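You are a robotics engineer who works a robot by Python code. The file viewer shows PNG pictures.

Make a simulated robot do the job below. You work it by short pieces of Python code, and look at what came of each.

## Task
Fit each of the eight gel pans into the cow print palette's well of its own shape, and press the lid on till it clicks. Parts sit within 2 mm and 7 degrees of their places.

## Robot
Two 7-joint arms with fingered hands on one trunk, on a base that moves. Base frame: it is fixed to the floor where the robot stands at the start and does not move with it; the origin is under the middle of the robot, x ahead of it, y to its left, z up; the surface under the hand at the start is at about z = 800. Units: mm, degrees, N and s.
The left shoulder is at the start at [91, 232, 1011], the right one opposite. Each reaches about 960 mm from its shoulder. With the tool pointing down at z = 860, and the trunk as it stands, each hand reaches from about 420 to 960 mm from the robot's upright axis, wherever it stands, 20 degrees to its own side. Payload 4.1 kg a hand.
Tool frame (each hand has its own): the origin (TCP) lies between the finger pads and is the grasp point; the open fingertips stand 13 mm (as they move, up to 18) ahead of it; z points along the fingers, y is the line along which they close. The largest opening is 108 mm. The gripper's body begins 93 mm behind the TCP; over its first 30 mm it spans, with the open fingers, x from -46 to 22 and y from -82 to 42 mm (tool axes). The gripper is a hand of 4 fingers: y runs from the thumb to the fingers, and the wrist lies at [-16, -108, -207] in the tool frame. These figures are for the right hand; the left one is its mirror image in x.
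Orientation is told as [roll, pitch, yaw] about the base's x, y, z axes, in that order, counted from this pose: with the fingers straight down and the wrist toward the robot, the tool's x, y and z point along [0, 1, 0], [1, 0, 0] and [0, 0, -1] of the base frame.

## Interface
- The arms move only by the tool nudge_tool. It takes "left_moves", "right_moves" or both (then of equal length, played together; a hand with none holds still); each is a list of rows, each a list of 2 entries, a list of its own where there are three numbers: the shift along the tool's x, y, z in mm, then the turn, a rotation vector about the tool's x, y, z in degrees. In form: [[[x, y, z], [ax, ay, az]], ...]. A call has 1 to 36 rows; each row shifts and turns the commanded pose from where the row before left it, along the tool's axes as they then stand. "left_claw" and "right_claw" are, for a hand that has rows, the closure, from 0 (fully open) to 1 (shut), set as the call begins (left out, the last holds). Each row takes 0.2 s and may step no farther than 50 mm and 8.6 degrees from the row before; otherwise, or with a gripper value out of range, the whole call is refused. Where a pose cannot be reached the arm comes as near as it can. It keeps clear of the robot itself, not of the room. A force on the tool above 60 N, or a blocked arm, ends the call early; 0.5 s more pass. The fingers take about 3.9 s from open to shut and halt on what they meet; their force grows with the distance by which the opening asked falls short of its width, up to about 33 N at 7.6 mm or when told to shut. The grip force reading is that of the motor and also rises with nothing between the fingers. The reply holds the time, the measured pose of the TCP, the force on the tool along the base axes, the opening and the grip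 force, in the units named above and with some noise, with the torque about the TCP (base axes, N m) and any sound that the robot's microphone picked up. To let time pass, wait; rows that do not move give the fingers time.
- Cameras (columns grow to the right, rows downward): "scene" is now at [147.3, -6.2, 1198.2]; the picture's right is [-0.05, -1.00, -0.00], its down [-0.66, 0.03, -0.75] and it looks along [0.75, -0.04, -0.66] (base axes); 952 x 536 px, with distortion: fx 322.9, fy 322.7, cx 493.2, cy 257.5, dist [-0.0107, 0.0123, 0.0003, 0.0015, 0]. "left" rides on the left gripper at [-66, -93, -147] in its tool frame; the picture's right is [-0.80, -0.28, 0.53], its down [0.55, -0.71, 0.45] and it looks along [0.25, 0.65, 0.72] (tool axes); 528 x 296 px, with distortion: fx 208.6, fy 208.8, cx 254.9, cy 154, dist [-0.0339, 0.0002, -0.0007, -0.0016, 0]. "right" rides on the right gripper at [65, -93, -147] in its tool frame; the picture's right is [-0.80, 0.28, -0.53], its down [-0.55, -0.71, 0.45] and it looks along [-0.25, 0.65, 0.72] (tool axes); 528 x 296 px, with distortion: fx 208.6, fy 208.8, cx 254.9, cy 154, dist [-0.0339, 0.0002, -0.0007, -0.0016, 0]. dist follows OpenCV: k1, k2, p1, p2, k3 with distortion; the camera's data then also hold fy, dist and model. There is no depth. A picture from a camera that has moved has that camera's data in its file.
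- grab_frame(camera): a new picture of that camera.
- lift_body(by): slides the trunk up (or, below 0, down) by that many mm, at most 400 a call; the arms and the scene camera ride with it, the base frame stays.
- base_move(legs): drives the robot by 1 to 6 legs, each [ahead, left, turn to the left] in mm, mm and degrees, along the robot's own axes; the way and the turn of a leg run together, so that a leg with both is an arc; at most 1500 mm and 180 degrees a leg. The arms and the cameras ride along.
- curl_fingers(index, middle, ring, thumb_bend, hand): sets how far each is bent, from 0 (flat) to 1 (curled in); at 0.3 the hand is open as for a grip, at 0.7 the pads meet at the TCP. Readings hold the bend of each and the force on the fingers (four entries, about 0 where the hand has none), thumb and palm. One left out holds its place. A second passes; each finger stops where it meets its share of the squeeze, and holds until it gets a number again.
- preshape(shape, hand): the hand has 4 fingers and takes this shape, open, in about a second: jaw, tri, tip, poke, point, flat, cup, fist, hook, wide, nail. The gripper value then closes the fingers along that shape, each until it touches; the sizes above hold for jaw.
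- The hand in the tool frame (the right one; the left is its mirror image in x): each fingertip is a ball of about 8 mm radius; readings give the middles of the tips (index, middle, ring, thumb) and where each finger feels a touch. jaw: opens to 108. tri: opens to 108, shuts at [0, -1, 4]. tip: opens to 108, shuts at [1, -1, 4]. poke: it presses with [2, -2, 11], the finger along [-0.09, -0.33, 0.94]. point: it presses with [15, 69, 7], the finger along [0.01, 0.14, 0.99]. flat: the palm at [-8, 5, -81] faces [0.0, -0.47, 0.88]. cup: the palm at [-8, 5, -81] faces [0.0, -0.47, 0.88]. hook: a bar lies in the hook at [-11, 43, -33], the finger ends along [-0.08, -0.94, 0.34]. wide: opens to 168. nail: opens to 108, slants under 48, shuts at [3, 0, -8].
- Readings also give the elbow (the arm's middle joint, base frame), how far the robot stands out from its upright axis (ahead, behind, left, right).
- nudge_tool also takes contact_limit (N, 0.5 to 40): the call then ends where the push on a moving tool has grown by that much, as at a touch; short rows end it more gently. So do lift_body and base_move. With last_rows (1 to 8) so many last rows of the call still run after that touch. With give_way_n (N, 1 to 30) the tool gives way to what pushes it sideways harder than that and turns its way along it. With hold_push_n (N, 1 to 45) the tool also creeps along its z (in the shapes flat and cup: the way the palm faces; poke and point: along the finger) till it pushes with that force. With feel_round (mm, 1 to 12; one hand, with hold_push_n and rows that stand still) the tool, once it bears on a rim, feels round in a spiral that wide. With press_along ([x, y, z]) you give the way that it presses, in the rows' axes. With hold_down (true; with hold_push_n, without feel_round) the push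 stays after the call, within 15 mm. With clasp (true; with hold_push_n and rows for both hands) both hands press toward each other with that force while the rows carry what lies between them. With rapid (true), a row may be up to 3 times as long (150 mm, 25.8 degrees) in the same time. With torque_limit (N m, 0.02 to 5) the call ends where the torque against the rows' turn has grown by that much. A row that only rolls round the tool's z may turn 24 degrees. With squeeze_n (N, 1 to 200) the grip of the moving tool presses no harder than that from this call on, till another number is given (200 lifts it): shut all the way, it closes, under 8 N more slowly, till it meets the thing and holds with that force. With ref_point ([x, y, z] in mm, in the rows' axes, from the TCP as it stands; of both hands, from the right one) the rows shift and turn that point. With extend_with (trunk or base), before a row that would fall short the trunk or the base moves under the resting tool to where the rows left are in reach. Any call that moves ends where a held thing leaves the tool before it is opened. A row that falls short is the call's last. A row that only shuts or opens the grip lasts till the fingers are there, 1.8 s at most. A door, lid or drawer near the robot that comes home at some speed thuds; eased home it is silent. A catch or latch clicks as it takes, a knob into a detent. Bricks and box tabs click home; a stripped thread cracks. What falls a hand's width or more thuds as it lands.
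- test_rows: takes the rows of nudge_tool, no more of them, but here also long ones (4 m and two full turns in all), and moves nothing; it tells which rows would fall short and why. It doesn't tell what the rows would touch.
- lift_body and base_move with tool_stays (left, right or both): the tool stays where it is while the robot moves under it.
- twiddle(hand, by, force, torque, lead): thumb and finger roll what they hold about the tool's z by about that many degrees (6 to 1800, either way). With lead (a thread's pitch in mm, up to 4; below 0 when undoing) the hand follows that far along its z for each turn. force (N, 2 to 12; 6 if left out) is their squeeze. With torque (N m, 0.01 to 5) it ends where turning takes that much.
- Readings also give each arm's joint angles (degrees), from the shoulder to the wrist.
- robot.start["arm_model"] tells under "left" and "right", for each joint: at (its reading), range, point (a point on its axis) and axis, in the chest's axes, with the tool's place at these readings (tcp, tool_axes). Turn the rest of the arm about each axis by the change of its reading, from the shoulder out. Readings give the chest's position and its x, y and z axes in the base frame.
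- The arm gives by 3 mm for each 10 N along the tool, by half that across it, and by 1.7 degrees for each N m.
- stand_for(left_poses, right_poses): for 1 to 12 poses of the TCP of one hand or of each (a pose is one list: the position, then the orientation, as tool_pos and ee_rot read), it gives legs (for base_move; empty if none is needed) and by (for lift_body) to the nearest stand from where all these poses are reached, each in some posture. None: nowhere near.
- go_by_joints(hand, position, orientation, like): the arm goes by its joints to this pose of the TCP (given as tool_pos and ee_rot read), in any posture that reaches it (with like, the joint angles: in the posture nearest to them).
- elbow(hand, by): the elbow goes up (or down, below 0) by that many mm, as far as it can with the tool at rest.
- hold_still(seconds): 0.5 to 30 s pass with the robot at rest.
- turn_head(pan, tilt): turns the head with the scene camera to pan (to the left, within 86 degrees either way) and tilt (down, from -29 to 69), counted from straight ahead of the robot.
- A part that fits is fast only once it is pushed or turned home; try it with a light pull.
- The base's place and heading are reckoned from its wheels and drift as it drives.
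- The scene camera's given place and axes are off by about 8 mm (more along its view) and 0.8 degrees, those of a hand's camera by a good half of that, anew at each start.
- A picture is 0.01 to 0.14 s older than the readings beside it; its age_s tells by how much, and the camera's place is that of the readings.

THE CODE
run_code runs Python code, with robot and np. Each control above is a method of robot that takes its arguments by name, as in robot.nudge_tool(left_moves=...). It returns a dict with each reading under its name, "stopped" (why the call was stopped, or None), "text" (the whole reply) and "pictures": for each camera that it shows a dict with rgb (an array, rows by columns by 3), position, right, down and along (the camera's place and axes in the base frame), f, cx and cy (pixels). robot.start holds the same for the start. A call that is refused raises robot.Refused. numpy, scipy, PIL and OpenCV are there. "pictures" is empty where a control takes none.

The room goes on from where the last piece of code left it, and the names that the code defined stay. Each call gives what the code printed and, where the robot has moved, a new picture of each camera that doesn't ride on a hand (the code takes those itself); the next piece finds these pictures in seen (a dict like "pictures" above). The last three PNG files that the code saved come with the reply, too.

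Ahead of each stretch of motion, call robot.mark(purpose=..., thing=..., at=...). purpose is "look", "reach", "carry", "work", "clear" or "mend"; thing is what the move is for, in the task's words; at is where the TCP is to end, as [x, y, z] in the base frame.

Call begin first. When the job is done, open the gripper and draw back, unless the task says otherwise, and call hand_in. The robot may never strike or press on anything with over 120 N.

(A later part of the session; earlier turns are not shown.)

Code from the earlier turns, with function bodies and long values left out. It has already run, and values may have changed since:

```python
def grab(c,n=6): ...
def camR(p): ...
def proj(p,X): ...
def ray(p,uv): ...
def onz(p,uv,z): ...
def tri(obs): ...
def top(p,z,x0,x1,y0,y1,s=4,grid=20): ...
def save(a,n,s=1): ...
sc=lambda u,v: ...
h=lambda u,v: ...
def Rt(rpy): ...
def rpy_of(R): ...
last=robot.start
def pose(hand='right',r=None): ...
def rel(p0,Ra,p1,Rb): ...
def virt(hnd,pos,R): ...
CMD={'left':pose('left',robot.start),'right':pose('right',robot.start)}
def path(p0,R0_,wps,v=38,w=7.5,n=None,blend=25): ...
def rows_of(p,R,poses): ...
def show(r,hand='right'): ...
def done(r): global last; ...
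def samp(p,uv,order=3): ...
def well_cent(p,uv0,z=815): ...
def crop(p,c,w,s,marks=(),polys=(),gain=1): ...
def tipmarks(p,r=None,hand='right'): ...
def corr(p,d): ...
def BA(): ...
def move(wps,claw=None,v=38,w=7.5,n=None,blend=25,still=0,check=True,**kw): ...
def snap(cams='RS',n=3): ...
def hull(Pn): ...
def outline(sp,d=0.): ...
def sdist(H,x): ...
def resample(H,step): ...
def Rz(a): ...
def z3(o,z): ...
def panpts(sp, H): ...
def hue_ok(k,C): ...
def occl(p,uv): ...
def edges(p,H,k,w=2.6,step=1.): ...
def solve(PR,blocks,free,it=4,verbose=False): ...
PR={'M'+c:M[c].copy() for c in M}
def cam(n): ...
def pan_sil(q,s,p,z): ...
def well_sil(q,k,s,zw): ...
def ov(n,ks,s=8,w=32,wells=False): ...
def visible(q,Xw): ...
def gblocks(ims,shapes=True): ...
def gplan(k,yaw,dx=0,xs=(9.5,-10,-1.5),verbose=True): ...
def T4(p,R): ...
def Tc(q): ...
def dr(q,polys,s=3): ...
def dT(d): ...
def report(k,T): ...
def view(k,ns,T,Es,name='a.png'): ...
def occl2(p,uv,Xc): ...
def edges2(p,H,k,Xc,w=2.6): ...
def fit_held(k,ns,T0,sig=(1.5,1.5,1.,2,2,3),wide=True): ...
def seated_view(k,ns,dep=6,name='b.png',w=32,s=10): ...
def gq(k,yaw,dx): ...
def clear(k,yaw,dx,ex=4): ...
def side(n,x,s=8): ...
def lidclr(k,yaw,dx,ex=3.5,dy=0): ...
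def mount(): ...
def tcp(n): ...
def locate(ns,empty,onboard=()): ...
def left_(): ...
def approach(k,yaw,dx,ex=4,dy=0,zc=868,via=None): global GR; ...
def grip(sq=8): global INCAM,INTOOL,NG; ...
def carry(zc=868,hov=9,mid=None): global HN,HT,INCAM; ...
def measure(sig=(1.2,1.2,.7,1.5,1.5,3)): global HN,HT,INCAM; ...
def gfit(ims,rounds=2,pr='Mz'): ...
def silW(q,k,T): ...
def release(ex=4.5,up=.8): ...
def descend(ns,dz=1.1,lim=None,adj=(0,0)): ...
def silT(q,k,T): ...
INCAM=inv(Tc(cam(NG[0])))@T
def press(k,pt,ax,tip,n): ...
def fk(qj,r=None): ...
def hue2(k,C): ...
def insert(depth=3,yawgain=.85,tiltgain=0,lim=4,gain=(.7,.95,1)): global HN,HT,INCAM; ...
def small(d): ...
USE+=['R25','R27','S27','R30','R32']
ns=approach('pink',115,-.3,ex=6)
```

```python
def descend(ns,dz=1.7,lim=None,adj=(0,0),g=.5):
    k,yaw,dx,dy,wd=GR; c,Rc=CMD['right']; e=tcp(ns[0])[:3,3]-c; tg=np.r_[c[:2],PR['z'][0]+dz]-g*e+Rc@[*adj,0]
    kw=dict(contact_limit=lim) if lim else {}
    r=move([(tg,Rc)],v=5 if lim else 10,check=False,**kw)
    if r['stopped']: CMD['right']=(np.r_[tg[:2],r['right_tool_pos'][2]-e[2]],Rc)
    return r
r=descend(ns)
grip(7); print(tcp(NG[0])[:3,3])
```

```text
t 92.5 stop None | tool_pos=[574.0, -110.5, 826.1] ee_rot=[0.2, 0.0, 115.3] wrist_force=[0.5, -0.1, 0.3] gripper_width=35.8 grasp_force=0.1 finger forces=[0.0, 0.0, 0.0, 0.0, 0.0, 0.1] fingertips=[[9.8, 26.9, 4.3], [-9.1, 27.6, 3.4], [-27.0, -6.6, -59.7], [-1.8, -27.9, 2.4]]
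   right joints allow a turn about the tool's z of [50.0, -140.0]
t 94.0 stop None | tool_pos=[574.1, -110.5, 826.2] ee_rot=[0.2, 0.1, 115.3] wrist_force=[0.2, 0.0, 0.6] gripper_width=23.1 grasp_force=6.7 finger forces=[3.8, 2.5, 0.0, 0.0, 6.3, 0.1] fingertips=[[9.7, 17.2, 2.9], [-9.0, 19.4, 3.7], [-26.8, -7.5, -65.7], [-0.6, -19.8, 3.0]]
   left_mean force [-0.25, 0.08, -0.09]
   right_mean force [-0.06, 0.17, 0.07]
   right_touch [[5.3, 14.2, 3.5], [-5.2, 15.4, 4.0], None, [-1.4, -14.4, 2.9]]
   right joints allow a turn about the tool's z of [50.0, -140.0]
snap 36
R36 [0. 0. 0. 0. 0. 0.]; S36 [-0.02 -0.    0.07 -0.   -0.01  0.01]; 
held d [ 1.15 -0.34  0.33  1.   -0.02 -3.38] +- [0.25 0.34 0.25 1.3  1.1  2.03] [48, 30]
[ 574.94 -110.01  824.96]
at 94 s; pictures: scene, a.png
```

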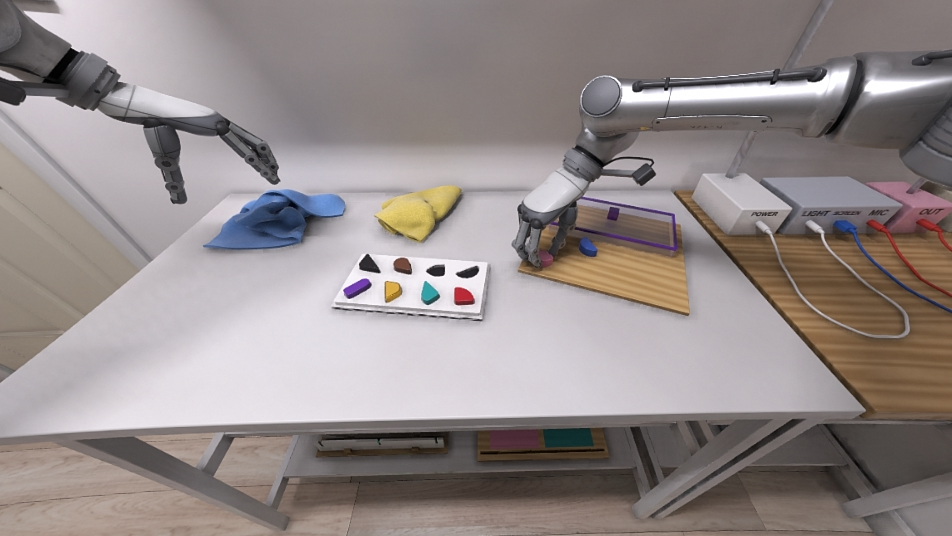

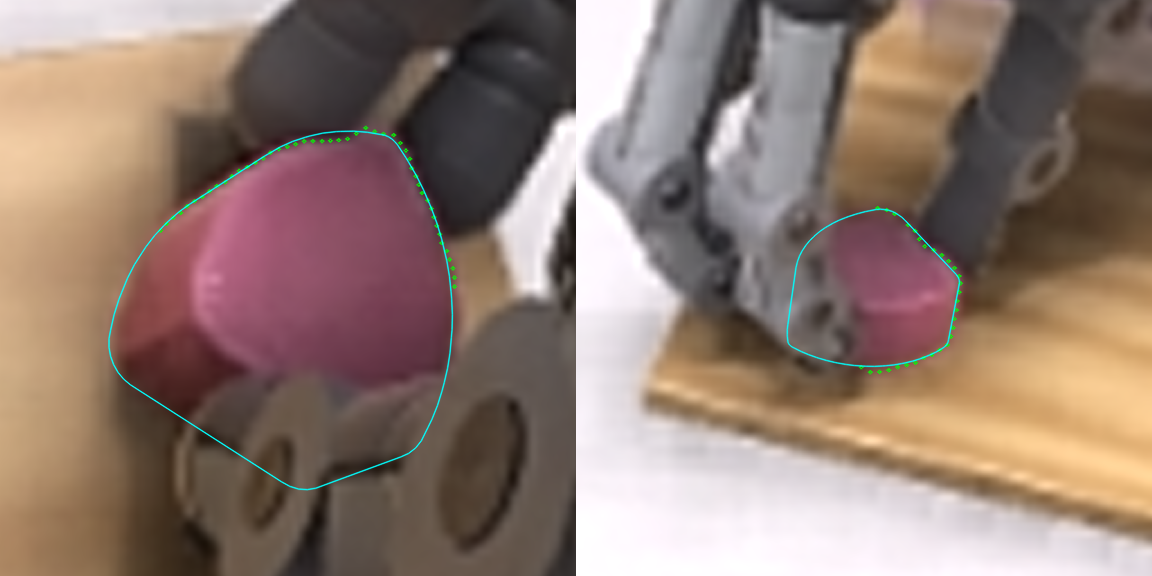

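```python
carry(hov=8,zc=862)
```

```text
t 96.3 stop None | tool_pos=[553.6, 79.6, 837.1] ee_rot=[0.1, -0.1, 93.9] wrist_force=[0.0, -0.5, -0.7] gripper_width=21.8 grasp_force=6.9 finger forces=[3.7, 2.7, 0.0, 0.0, 6.2, 0.0] fingertips=[[8.9, 17.0, 5.0], [-9.0, 19.4, 3.7], [-26.7, -4.6, -71.4], [-0.6, -19.8, 3.0]]
   right_touch [[5.6, 14.4, 4.7], [-4.7, 14.7, 3.8], None, [-1.6, -14.1, 3.0]]
   right joints allow a turn about the tool's z of [40.0, -160.0]
snap 37
R37 [ 0.06  1.1  -0.65 -0.11 -0.03 -0.07]; S37 [-0.04 -0.05 -0.02  0.02 -0.01  0.  ]; L37 [0. 0. 0. 0. 0. 0.]; 
pink bottom - well [-0.99 -0.22  8.33] rpy [1.16 0.   0.25]
held d [-0.79 -1.2   0.66  1.14  1.56 -4.85] +- [0.26 0.35 0.38 1.26 1.13 1.55] [73, 36, 0]
pink bottom - well [-2.2  -1.1   8.98] rpy [ 2.23  1.7  -4.55]
at 96 s; pictures: scene, a.png, r.png
```

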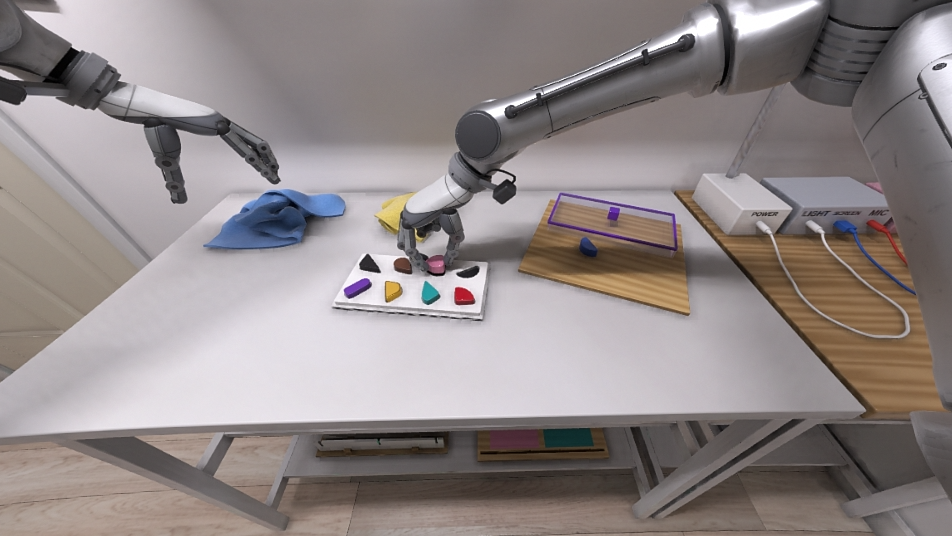

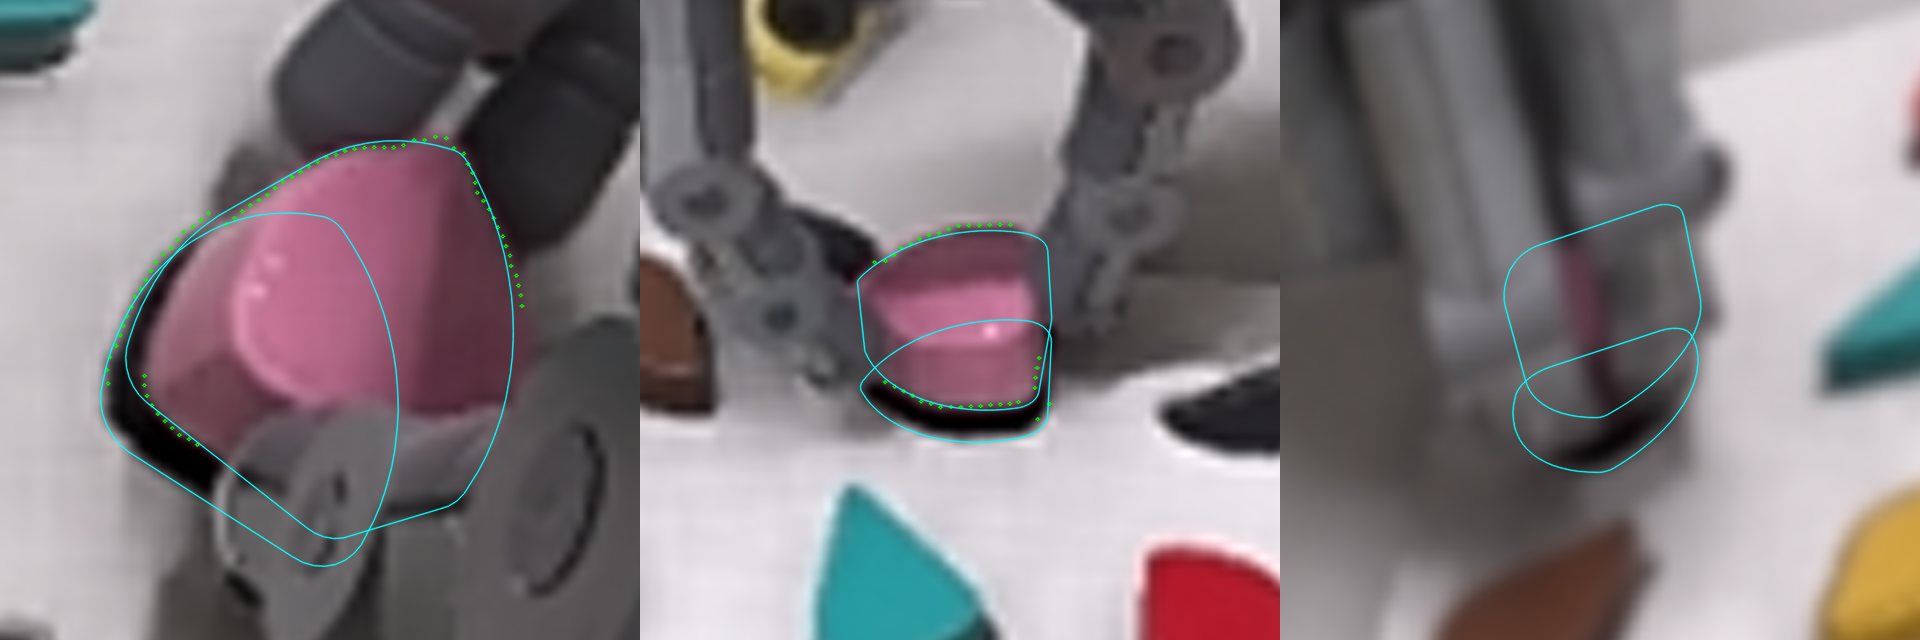

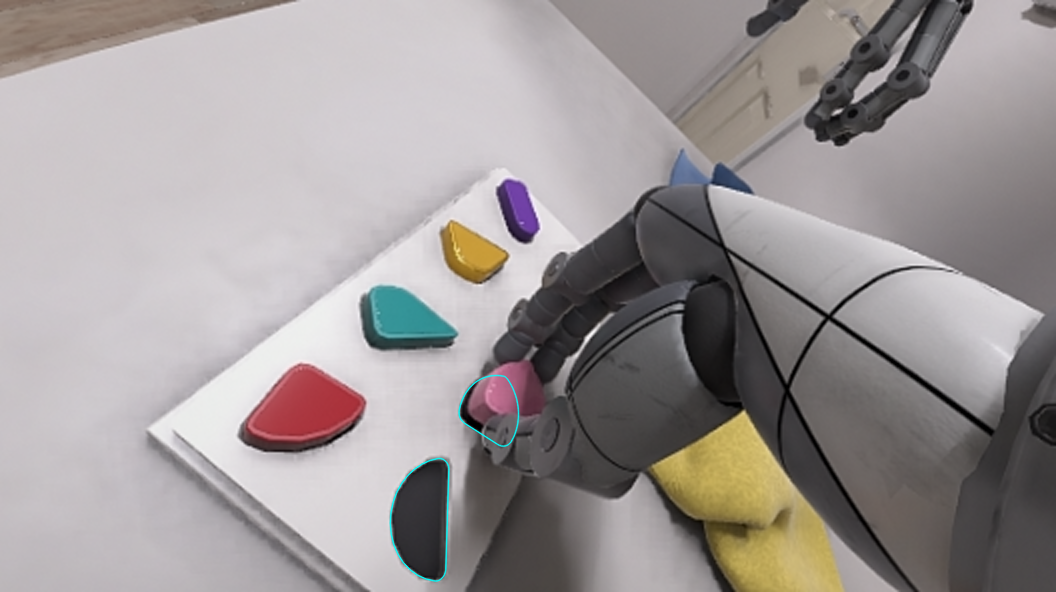

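```python
LW=[.85]
def edges2(p,H,k,Xc,w=2.6):
    x,nn=resample(H,1.); t=np.arange(-w-.4,w+.41,.2); pr=samp(p,x[:,None]+nn[:,None]*t[:,None])
    Ci=pr[:,:5].mean(1); Co=pr[:,-5:].mean(1); W=np.eye(3)-(LW[0] if k!='black' else 0)/3
    d=(Co-Ci)@W; b=np.einsum('ntj,nj->nt',(pr-Ci[:,None])@W,d)/((d*d).sum(1)[:,None]+1e-9)
    ok=hue2(k,Ci)&~hue2(k,Co)&(np.linalg.norm(d,axis=1)>16)&~occl2(p,x,Xc)&(x.min(1)>4); out=[]
    lum=pr.mean(2); ok&=~((lum.min(1)<.55*np.minimum(Ci.mean(1),Co.mean(1))-8))
    for j in np.where(ok)[0]:
        c=np.where((b[j,:-1]<.5)&(b[j,1:]>=.5))[0]
        if len(c)!=1: continue
        c=c[0]; out.append(x[j]+nn[j]*(t[c]+.2*(.5-b[j,c])/(b[j,c+1]-b[j,c])))
    return np.array(out).reshape(-1,2)
k='pink'; T0=Tc(cam(HN[0]))@INCAM
for lw in [1.,.6,.8]:
    LW[0]=lw; HT,Es=fit_held(k,HN,T0,sig=(1.2,1.2,.8,1.5,1.5,4),wide=False); report(k,HT)
view(k,HN,HT,Es)
q=cam(HN[0]); o=z3(resample(outline(PR['s'+k],-.7),2)[0],-.5)@HT[:3,:3].T+HT[:3,3]
save(np.hstack([crop(q,proj(q,HT[:3,3]-[0,0,8]),27,16,proj(q,o)),crop(q,proj(q,HT[:3,3]-[0,0,8]),27,16)]),'b.png')
print(last['right_joint angles'],last['right_elbow'])
```

```text
held d [ 0.11 -0.13 -0.09 -0.03 -0.95  1.07] +- [0.24 0.35 0.42 1.23 1.1  1.42] [62, 24, 1]
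pink bottom - well [-0.62 -0.35  8.24] rpy [ 1.13 -0.96  1.29]
held d [ 0.01 -0.19  0.03  0.32 -0.64  1.62] +- [0.25 0.36 0.43 1.24 1.14 1.5 ] [61, 25, 1]
pink bottom - well [-0.8  -0.32  8.35] rpy [ 1.47 -0.68  1.86]
held d [ 0.04 -0.19  0.02  0.2  -0.67  1.46] +- [0.24 0.35 0.43 1.23 1.11 1.43] [63, 25, 1]
pink bottom - well [-0.76 -0.35  8.34] rpy [ 1.35 -0.7   1.69]
[113.5, 40.7, -100.5, 106.3, 131.3, -31.6, -27.3] [423.6, -309.0, 1186.9]
at 96 s; pictures: a.png, b.png
```

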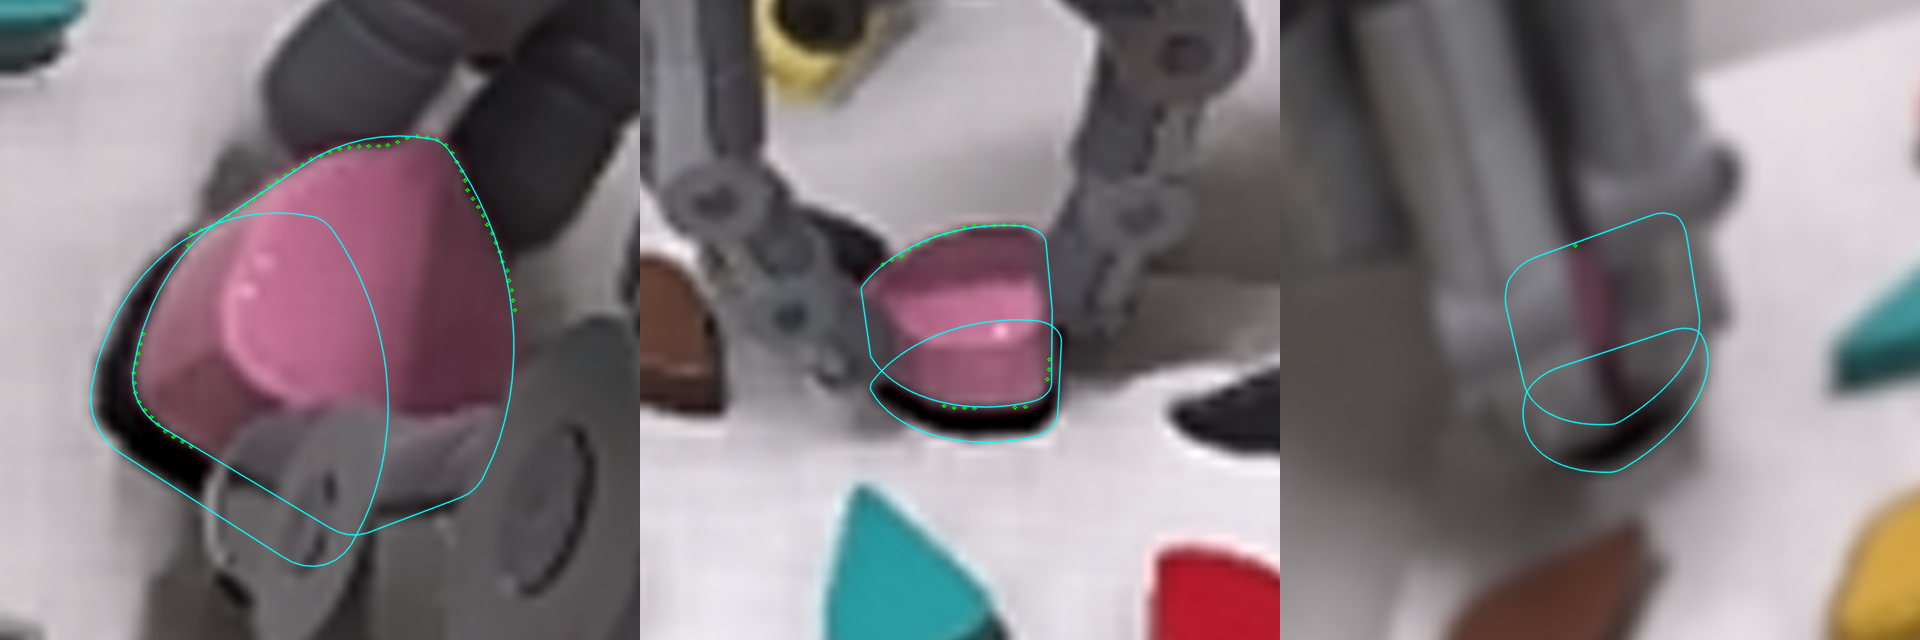

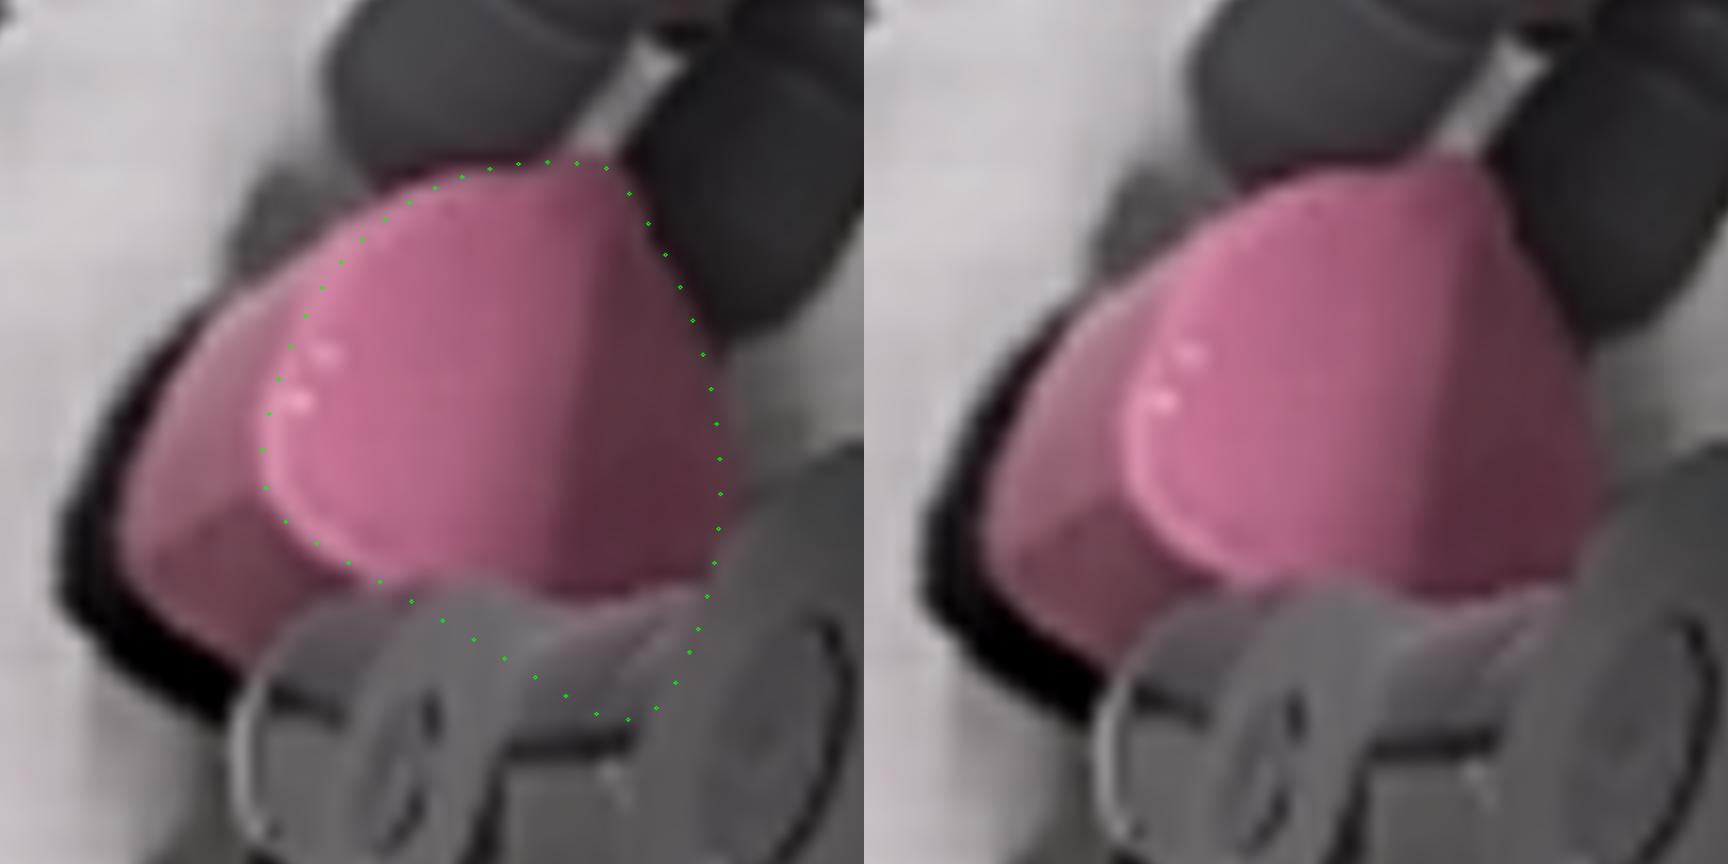

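```python
off=insert(depth=3.2,gain=(.75,.9,1))
if off[2]<-2 and np.linalg.norm(off[:2])<.9: release(up=0)
```

```text
pink bottom - well [-0.76 -0.35  8.34] rpy [ 1.35 -0.7   1.69]
t 97.8 stop None | tool_pos=[553.4, 78.7, 827.0] ee_rot=[0.1, 0.0, 92.7] wrist_force=[-0.5, 0.7, 1.5] gripper_width=22.4 grasp_force=7.4 finger forces=[5.6, 2.7, 0.1, 0.0, 6.5, 0.1] fingertips=[[8.9, 17.0, 5.0], [-9.0, 19.4, 3.7], [-26.7, -4.6, -71.4], [-0.6, -19.8, 3.0]]
   right_touch [[6.2, 14.5, 6.9], [-4.6, 14.9, 3.9], None, [-1.6, -13.8, 2.4]]
   right joints allow a turn about the tool's z of [40.0, -170.0]
snap 38
R38 [ 0.44 -0.37 -0.11  0.03  0.05  0.  ]; S38 [-0.04 -0.02 -0.01  0.01 -0.01  0.  ]; L38 [0. 0. 0. 0. 0. 0.]; 
pink bottom - well [ 0.27  0.21 -2.19] rpy [ 1.58 -0.71  0.21]
held d [-0.5  -0.71  1.   -0.13  1.1  -0.34] +- [0.2  0.26 0.26 0.89 0.82 0.82] [70, 35, 1]
pink bottom - well [-0.55 -0.57 -1.22] rpy [ 1.45  0.4  -0.09]
t 99.3 stop None | tool_pos=[553.4, 78.6, 826.6] ee_rot=[0.2, 0.0, 92.6] wrist_force=[0.4, 0.6, 1.3] gripper_width=38.3 grasp_force=0.2 finger forces=[0.0, 0.1, 0.1, 0.0, 0.6, 0.1] fingertips=[[8.8, 26.2, 4.0], [-8.5, 25.1, 3.9], [-26.5, -6.8, -61.5], [-2.1, -27.8, 2.1]]
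   left_mean force [0.22, 0.07, -0.24]
   right_mean force [0.01, -0.08, 1.24]
   right_touch [None, None, None, [2.5, -30.1, 13.3]]
   right joints allow a turn about the tool's z of [40.0, -170.0]
snap 39
R39 [ 0.32 -0.32 -0.06  0.02  0.03 -0.01]; S39 [-0.04 -0.01 -0.01  0.   -0.01  0.  ]; L39 [-0.1   0.    0.06 -0.01 -0.02 -0.01];
at 99 s; pictures: scene, a.png, b.png
```

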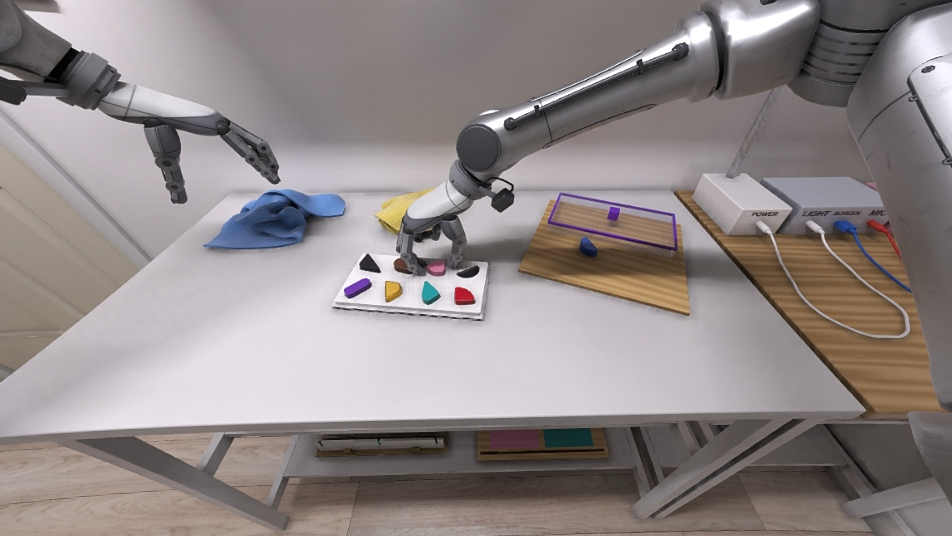

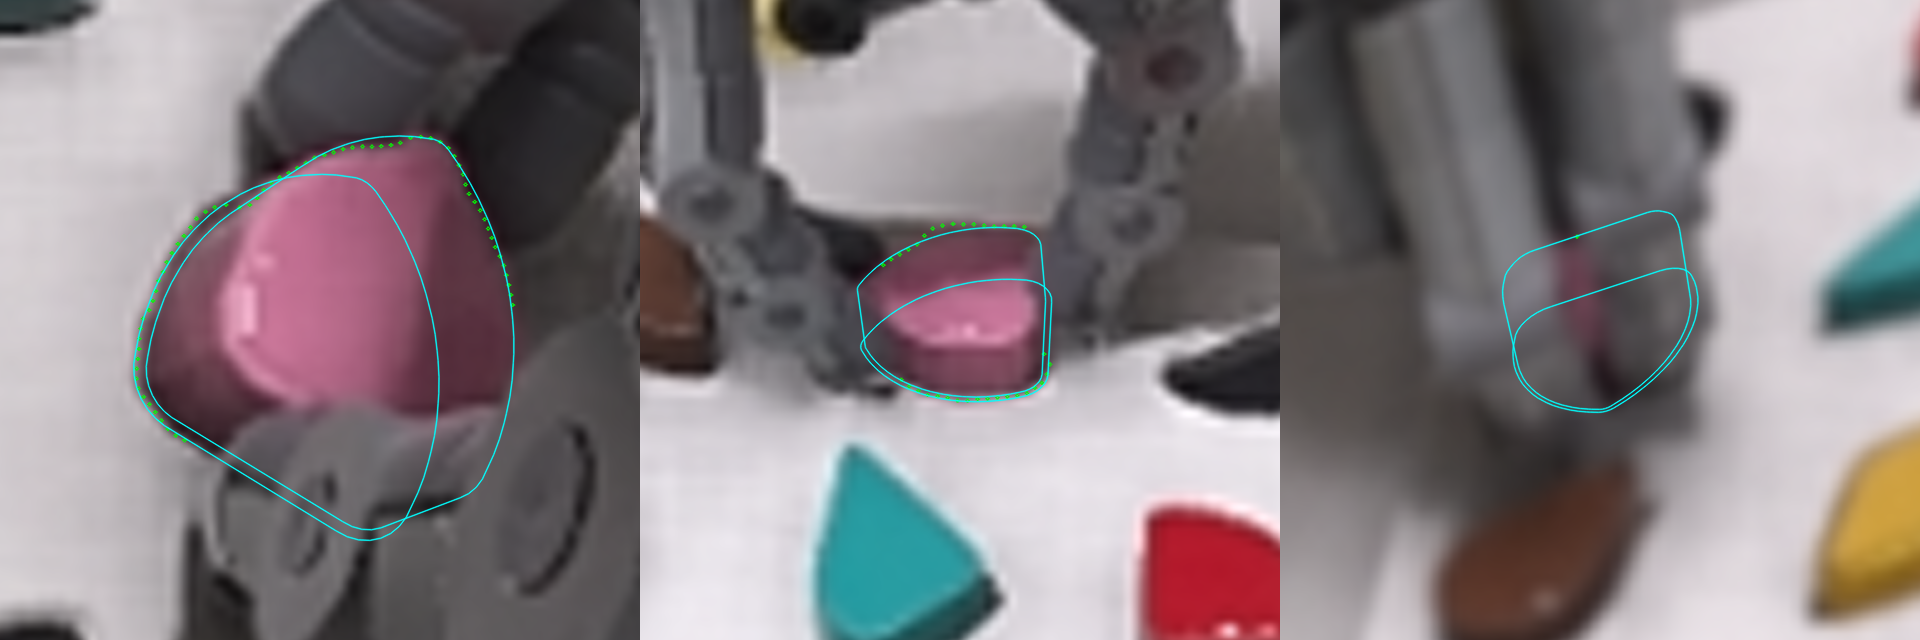

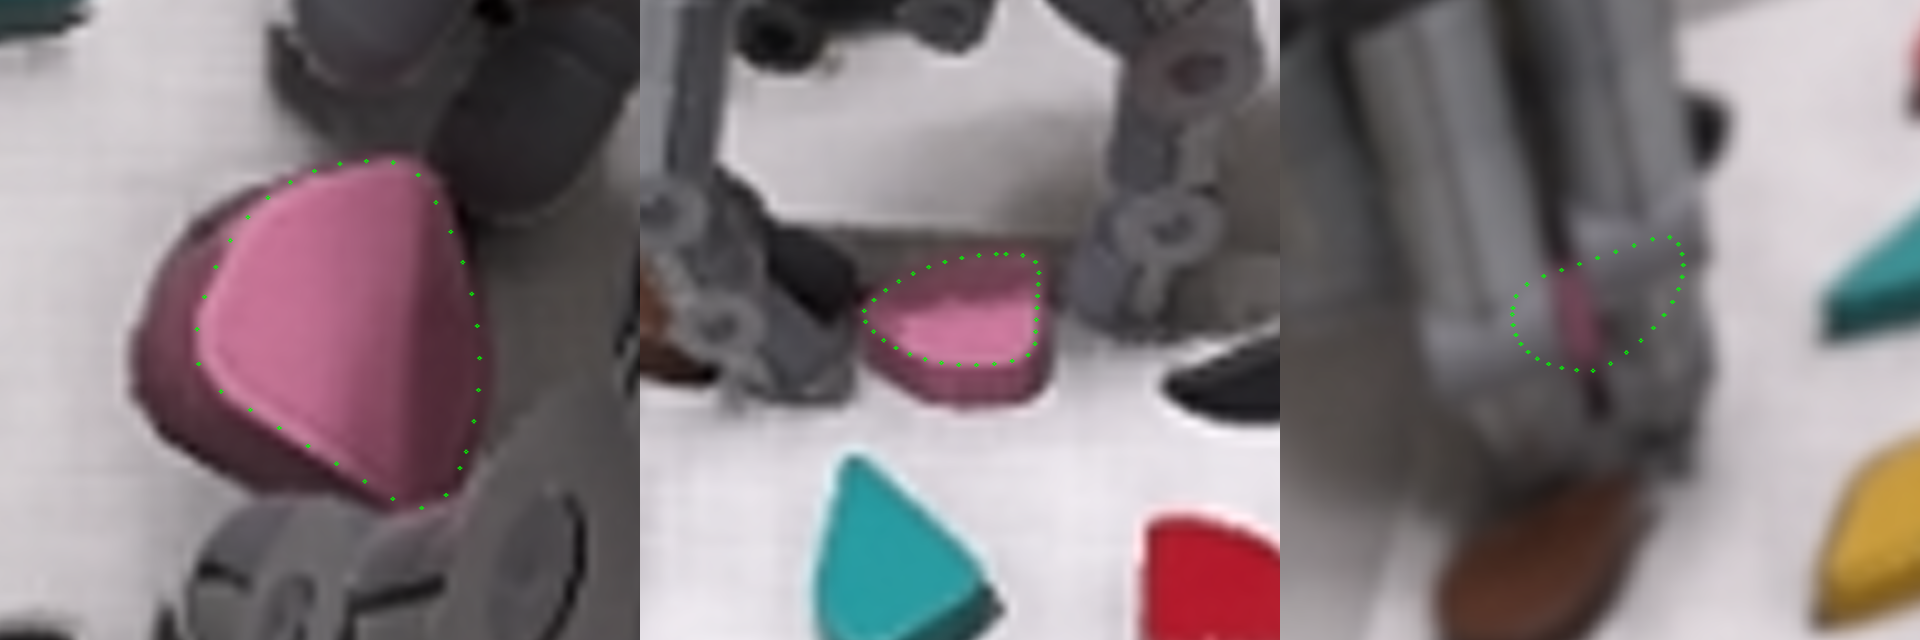

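```python
clear('blue',100,-1,ex=6)
ns=approach('blue',100,-.8,ex=6.5,zc=864)
save(ov(ns[0],['blue'],10,36),'a.png'); print(last['right_joint angles'])
```

```text
blue 100 200 w 19 pick {} place {} every row is in reach
blue 100 -0.8 ys [ 17.2  16.9 -16.5] normals [ 18. -20.  -7.] width 19.1
t 101.9 stop None | tool_pos=[605.8, -199.0, 846.3] ee_rot=[-0.1, -0.1, 100.2] wrist_force=[-0.9, 1.2, -0.1] gripper_width=33.3 grasp_force=0.1 finger forces=[0.0, 0.1, 0.1, 0.1, 0.1, 0.0] fingertips=[[8.7, 24.0, 4.8], [-9.2, 23.5, 3.4], [-27.2, -6.9, -59.6], [-1.0, -24.0, 2.4]]
   right joints allow a turn about the tool's z of [50.0, -140.0]
snap 40
R40 [-0.52 -0.58  0.17  0.03  0.01  0.11]; S40 [-0.01  0.01  0.14 -0.   -0.01  0.01]; 
tcp err [-0.76 -1.    1.36] [  0.03  -0.09 100.18]
[98.9, 67.8, -91.6, 98.3, 141.0, -61.3, -63.9]
at 102 s; pictures: scene, r.png, a.png
```

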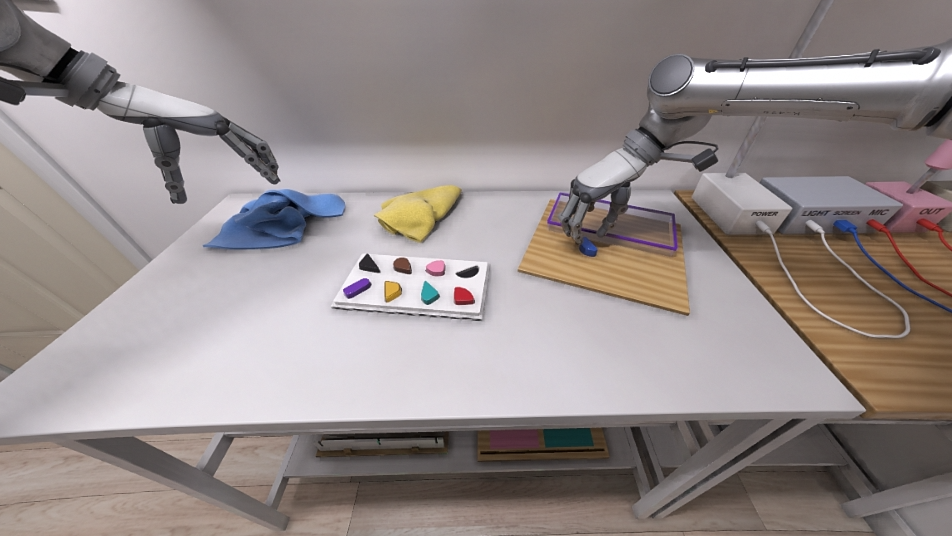

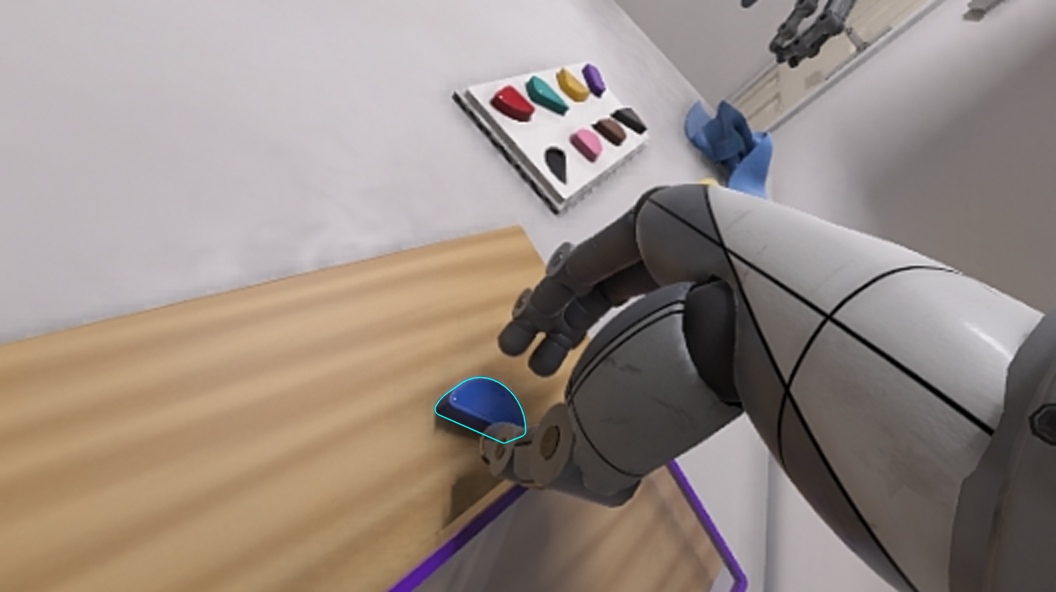

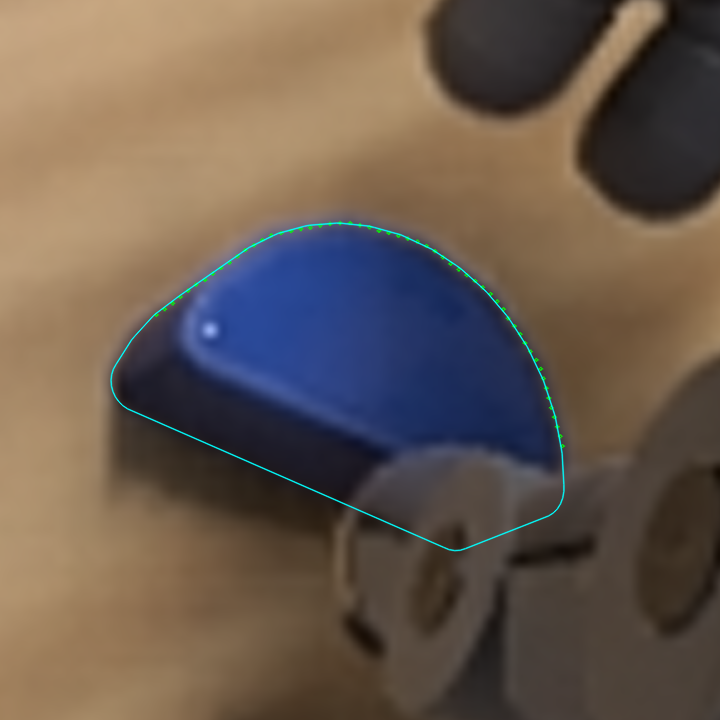

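```python
r=descend(ns,dz=1.8)
grip(7); print(tcp(NG[0])[:3,3])
```

```text
t 103.1 stop None | tool_pos=[606.6, -198.1, 826.2] ee_rot=[-0.1, -0.1, 100.2] wrist_force=[-0.6, -0.1, -0.5] gripper_width=33.3 grasp_force=0.2 finger forces=[0.0, 0.0, 0.0, 0.0, 0.0, 0.0] fingertips=[[8.7, 24.0, 4.8], [-9.2, 23.5, 3.4], [-27.2, -6.9, -59.6], [-1.0, -24.0, 2.4]]
   right joints allow a turn about the tool's z of [40.0, -140.0]
t 104.8 stop None | tool_pos=[606.8, -198.1, 826.6] ee_rot=[-0.2, -0.1, 100.2] wrist_force=[0.7, -0.4, 0.9] gripper_width=16.4 grasp_force=5.9 finger forces=[2.1, 1.7, 0.0, 0.1, 4.0, 0.1] fingertips=[[8.4, 15.1, 4.0], [-9.0, 15.2, 3.9], [-26.7, -7.7, -64.3], [-0.1, -17.2, 2.8]]
   left_mean force [-0.25, -0.1, -0.11]
   right_mean force [-0.1, 0.25, 0.21]
   right_touch [[6.4, 10.8, 4.1], [-5.8, 10.3, 4.4], None, [-0.5, -10.7, 2.8]]
   right joints allow a turn about the tool's z of [40.0, -140.0]
snap 41
R41 [-0.06  0.31  0.08 -0.04 -0.    0.01]; S41 [-0.02 -0.    0.01 -0.   -0.   -0.  ]; 
held d [ 0.29 -0.13  0.18  1.15 -0.29  0.2 ] +- [0.29 0.27 0.21 1.01 1.25 1.44] [50, 37]
[ 607.2  -197.41  826.33]
at 105 s; pictures: scene, a.png
```

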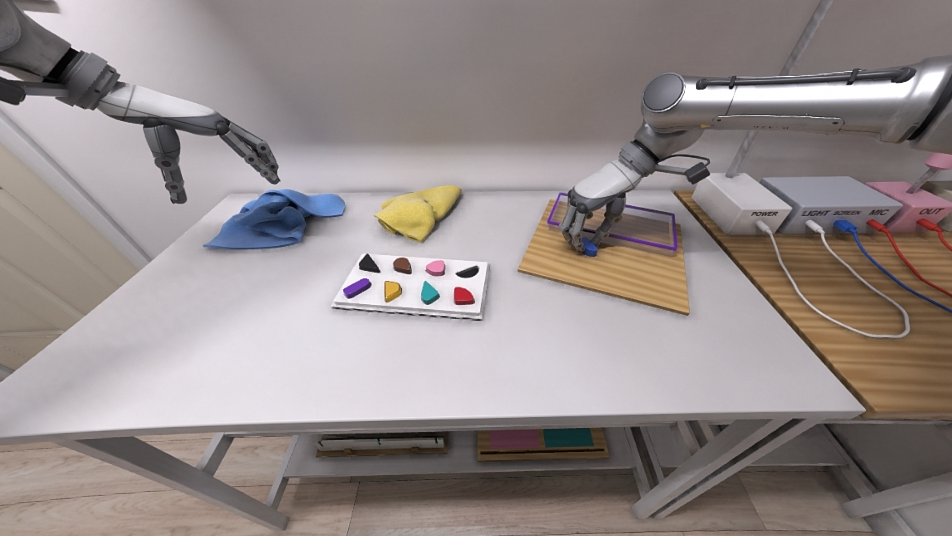

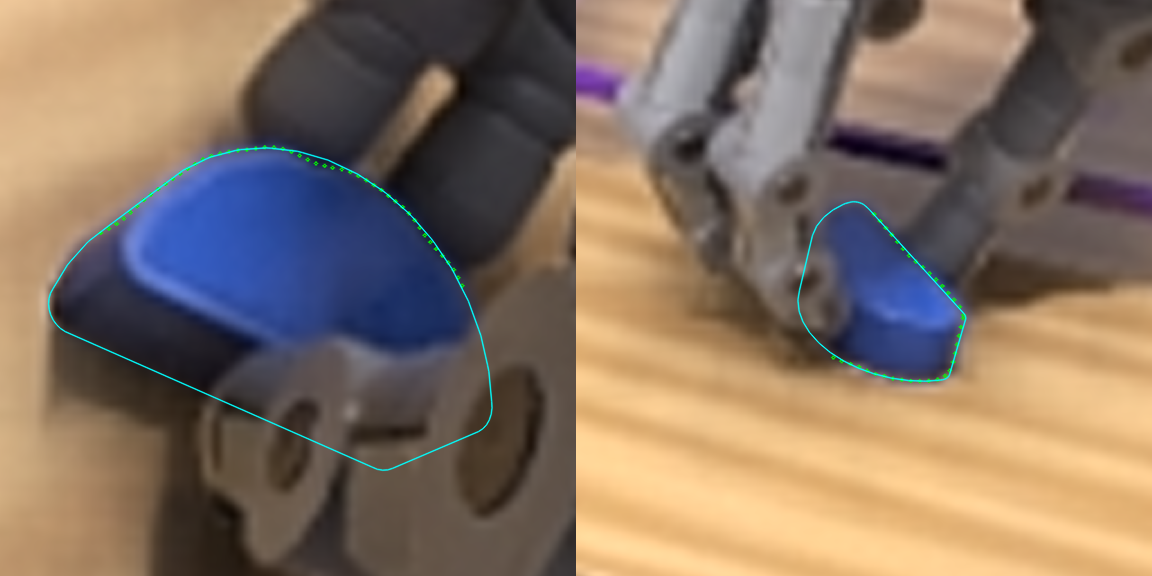

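```python
carry(hov=9,zc=862); print(last['right_joint angles'])
```

```text
t 108.7 stop None | tool_pos=[545.1, 23.6, 839.2] ee_rot=[-0.1, -0.1, -160.0] wrist_force=[0.0, 1.0, -0.5] gripper_width=15.9 grasp_force=6.8 finger forces=[3.4, 2.6, 0.0, 0.0, 5.8, 0.0] fingertips=[[9.4, 15.1, 3.5], [-10.9, 14.6, 3.9], [-26.9, -5.6, -70.6], [-0.1, -17.2, 2.8]]
   right_touch [[7.5, 8.7, 4.0], [-6.7, 9.1, 3.7], None, [-0.1, -11.2, 3.1]]
   right joints allow a turn about the tool's z of [160.0, -60.0]
snap 42
R42 [0. 0. 0. 0. 0. 0.]; S42 [0. 0. 0. 0. 0. 0.]; L42 [0. 0. 0. 0. 0. 0.]; 
blue bottom - well [-0.42  0.68  8.13] rpy [ 0.94 -0.44  0.1 ]
held d [ 0.63 -0.44  0.16 -0.87 -0.37  1.41] +- [0.32 0.18 0.38 0.95 1.3  0.97] [67, 12, 21]
blue bottom - well [ 0.31 -0.    8.28] rpy [ 0.06 -0.82  1.51]
[100.6, 23.8, -78.1, 78.8, 133.7, -108.5, -120.4]
at 109 s; pictures: scene, a.png, r.png
```

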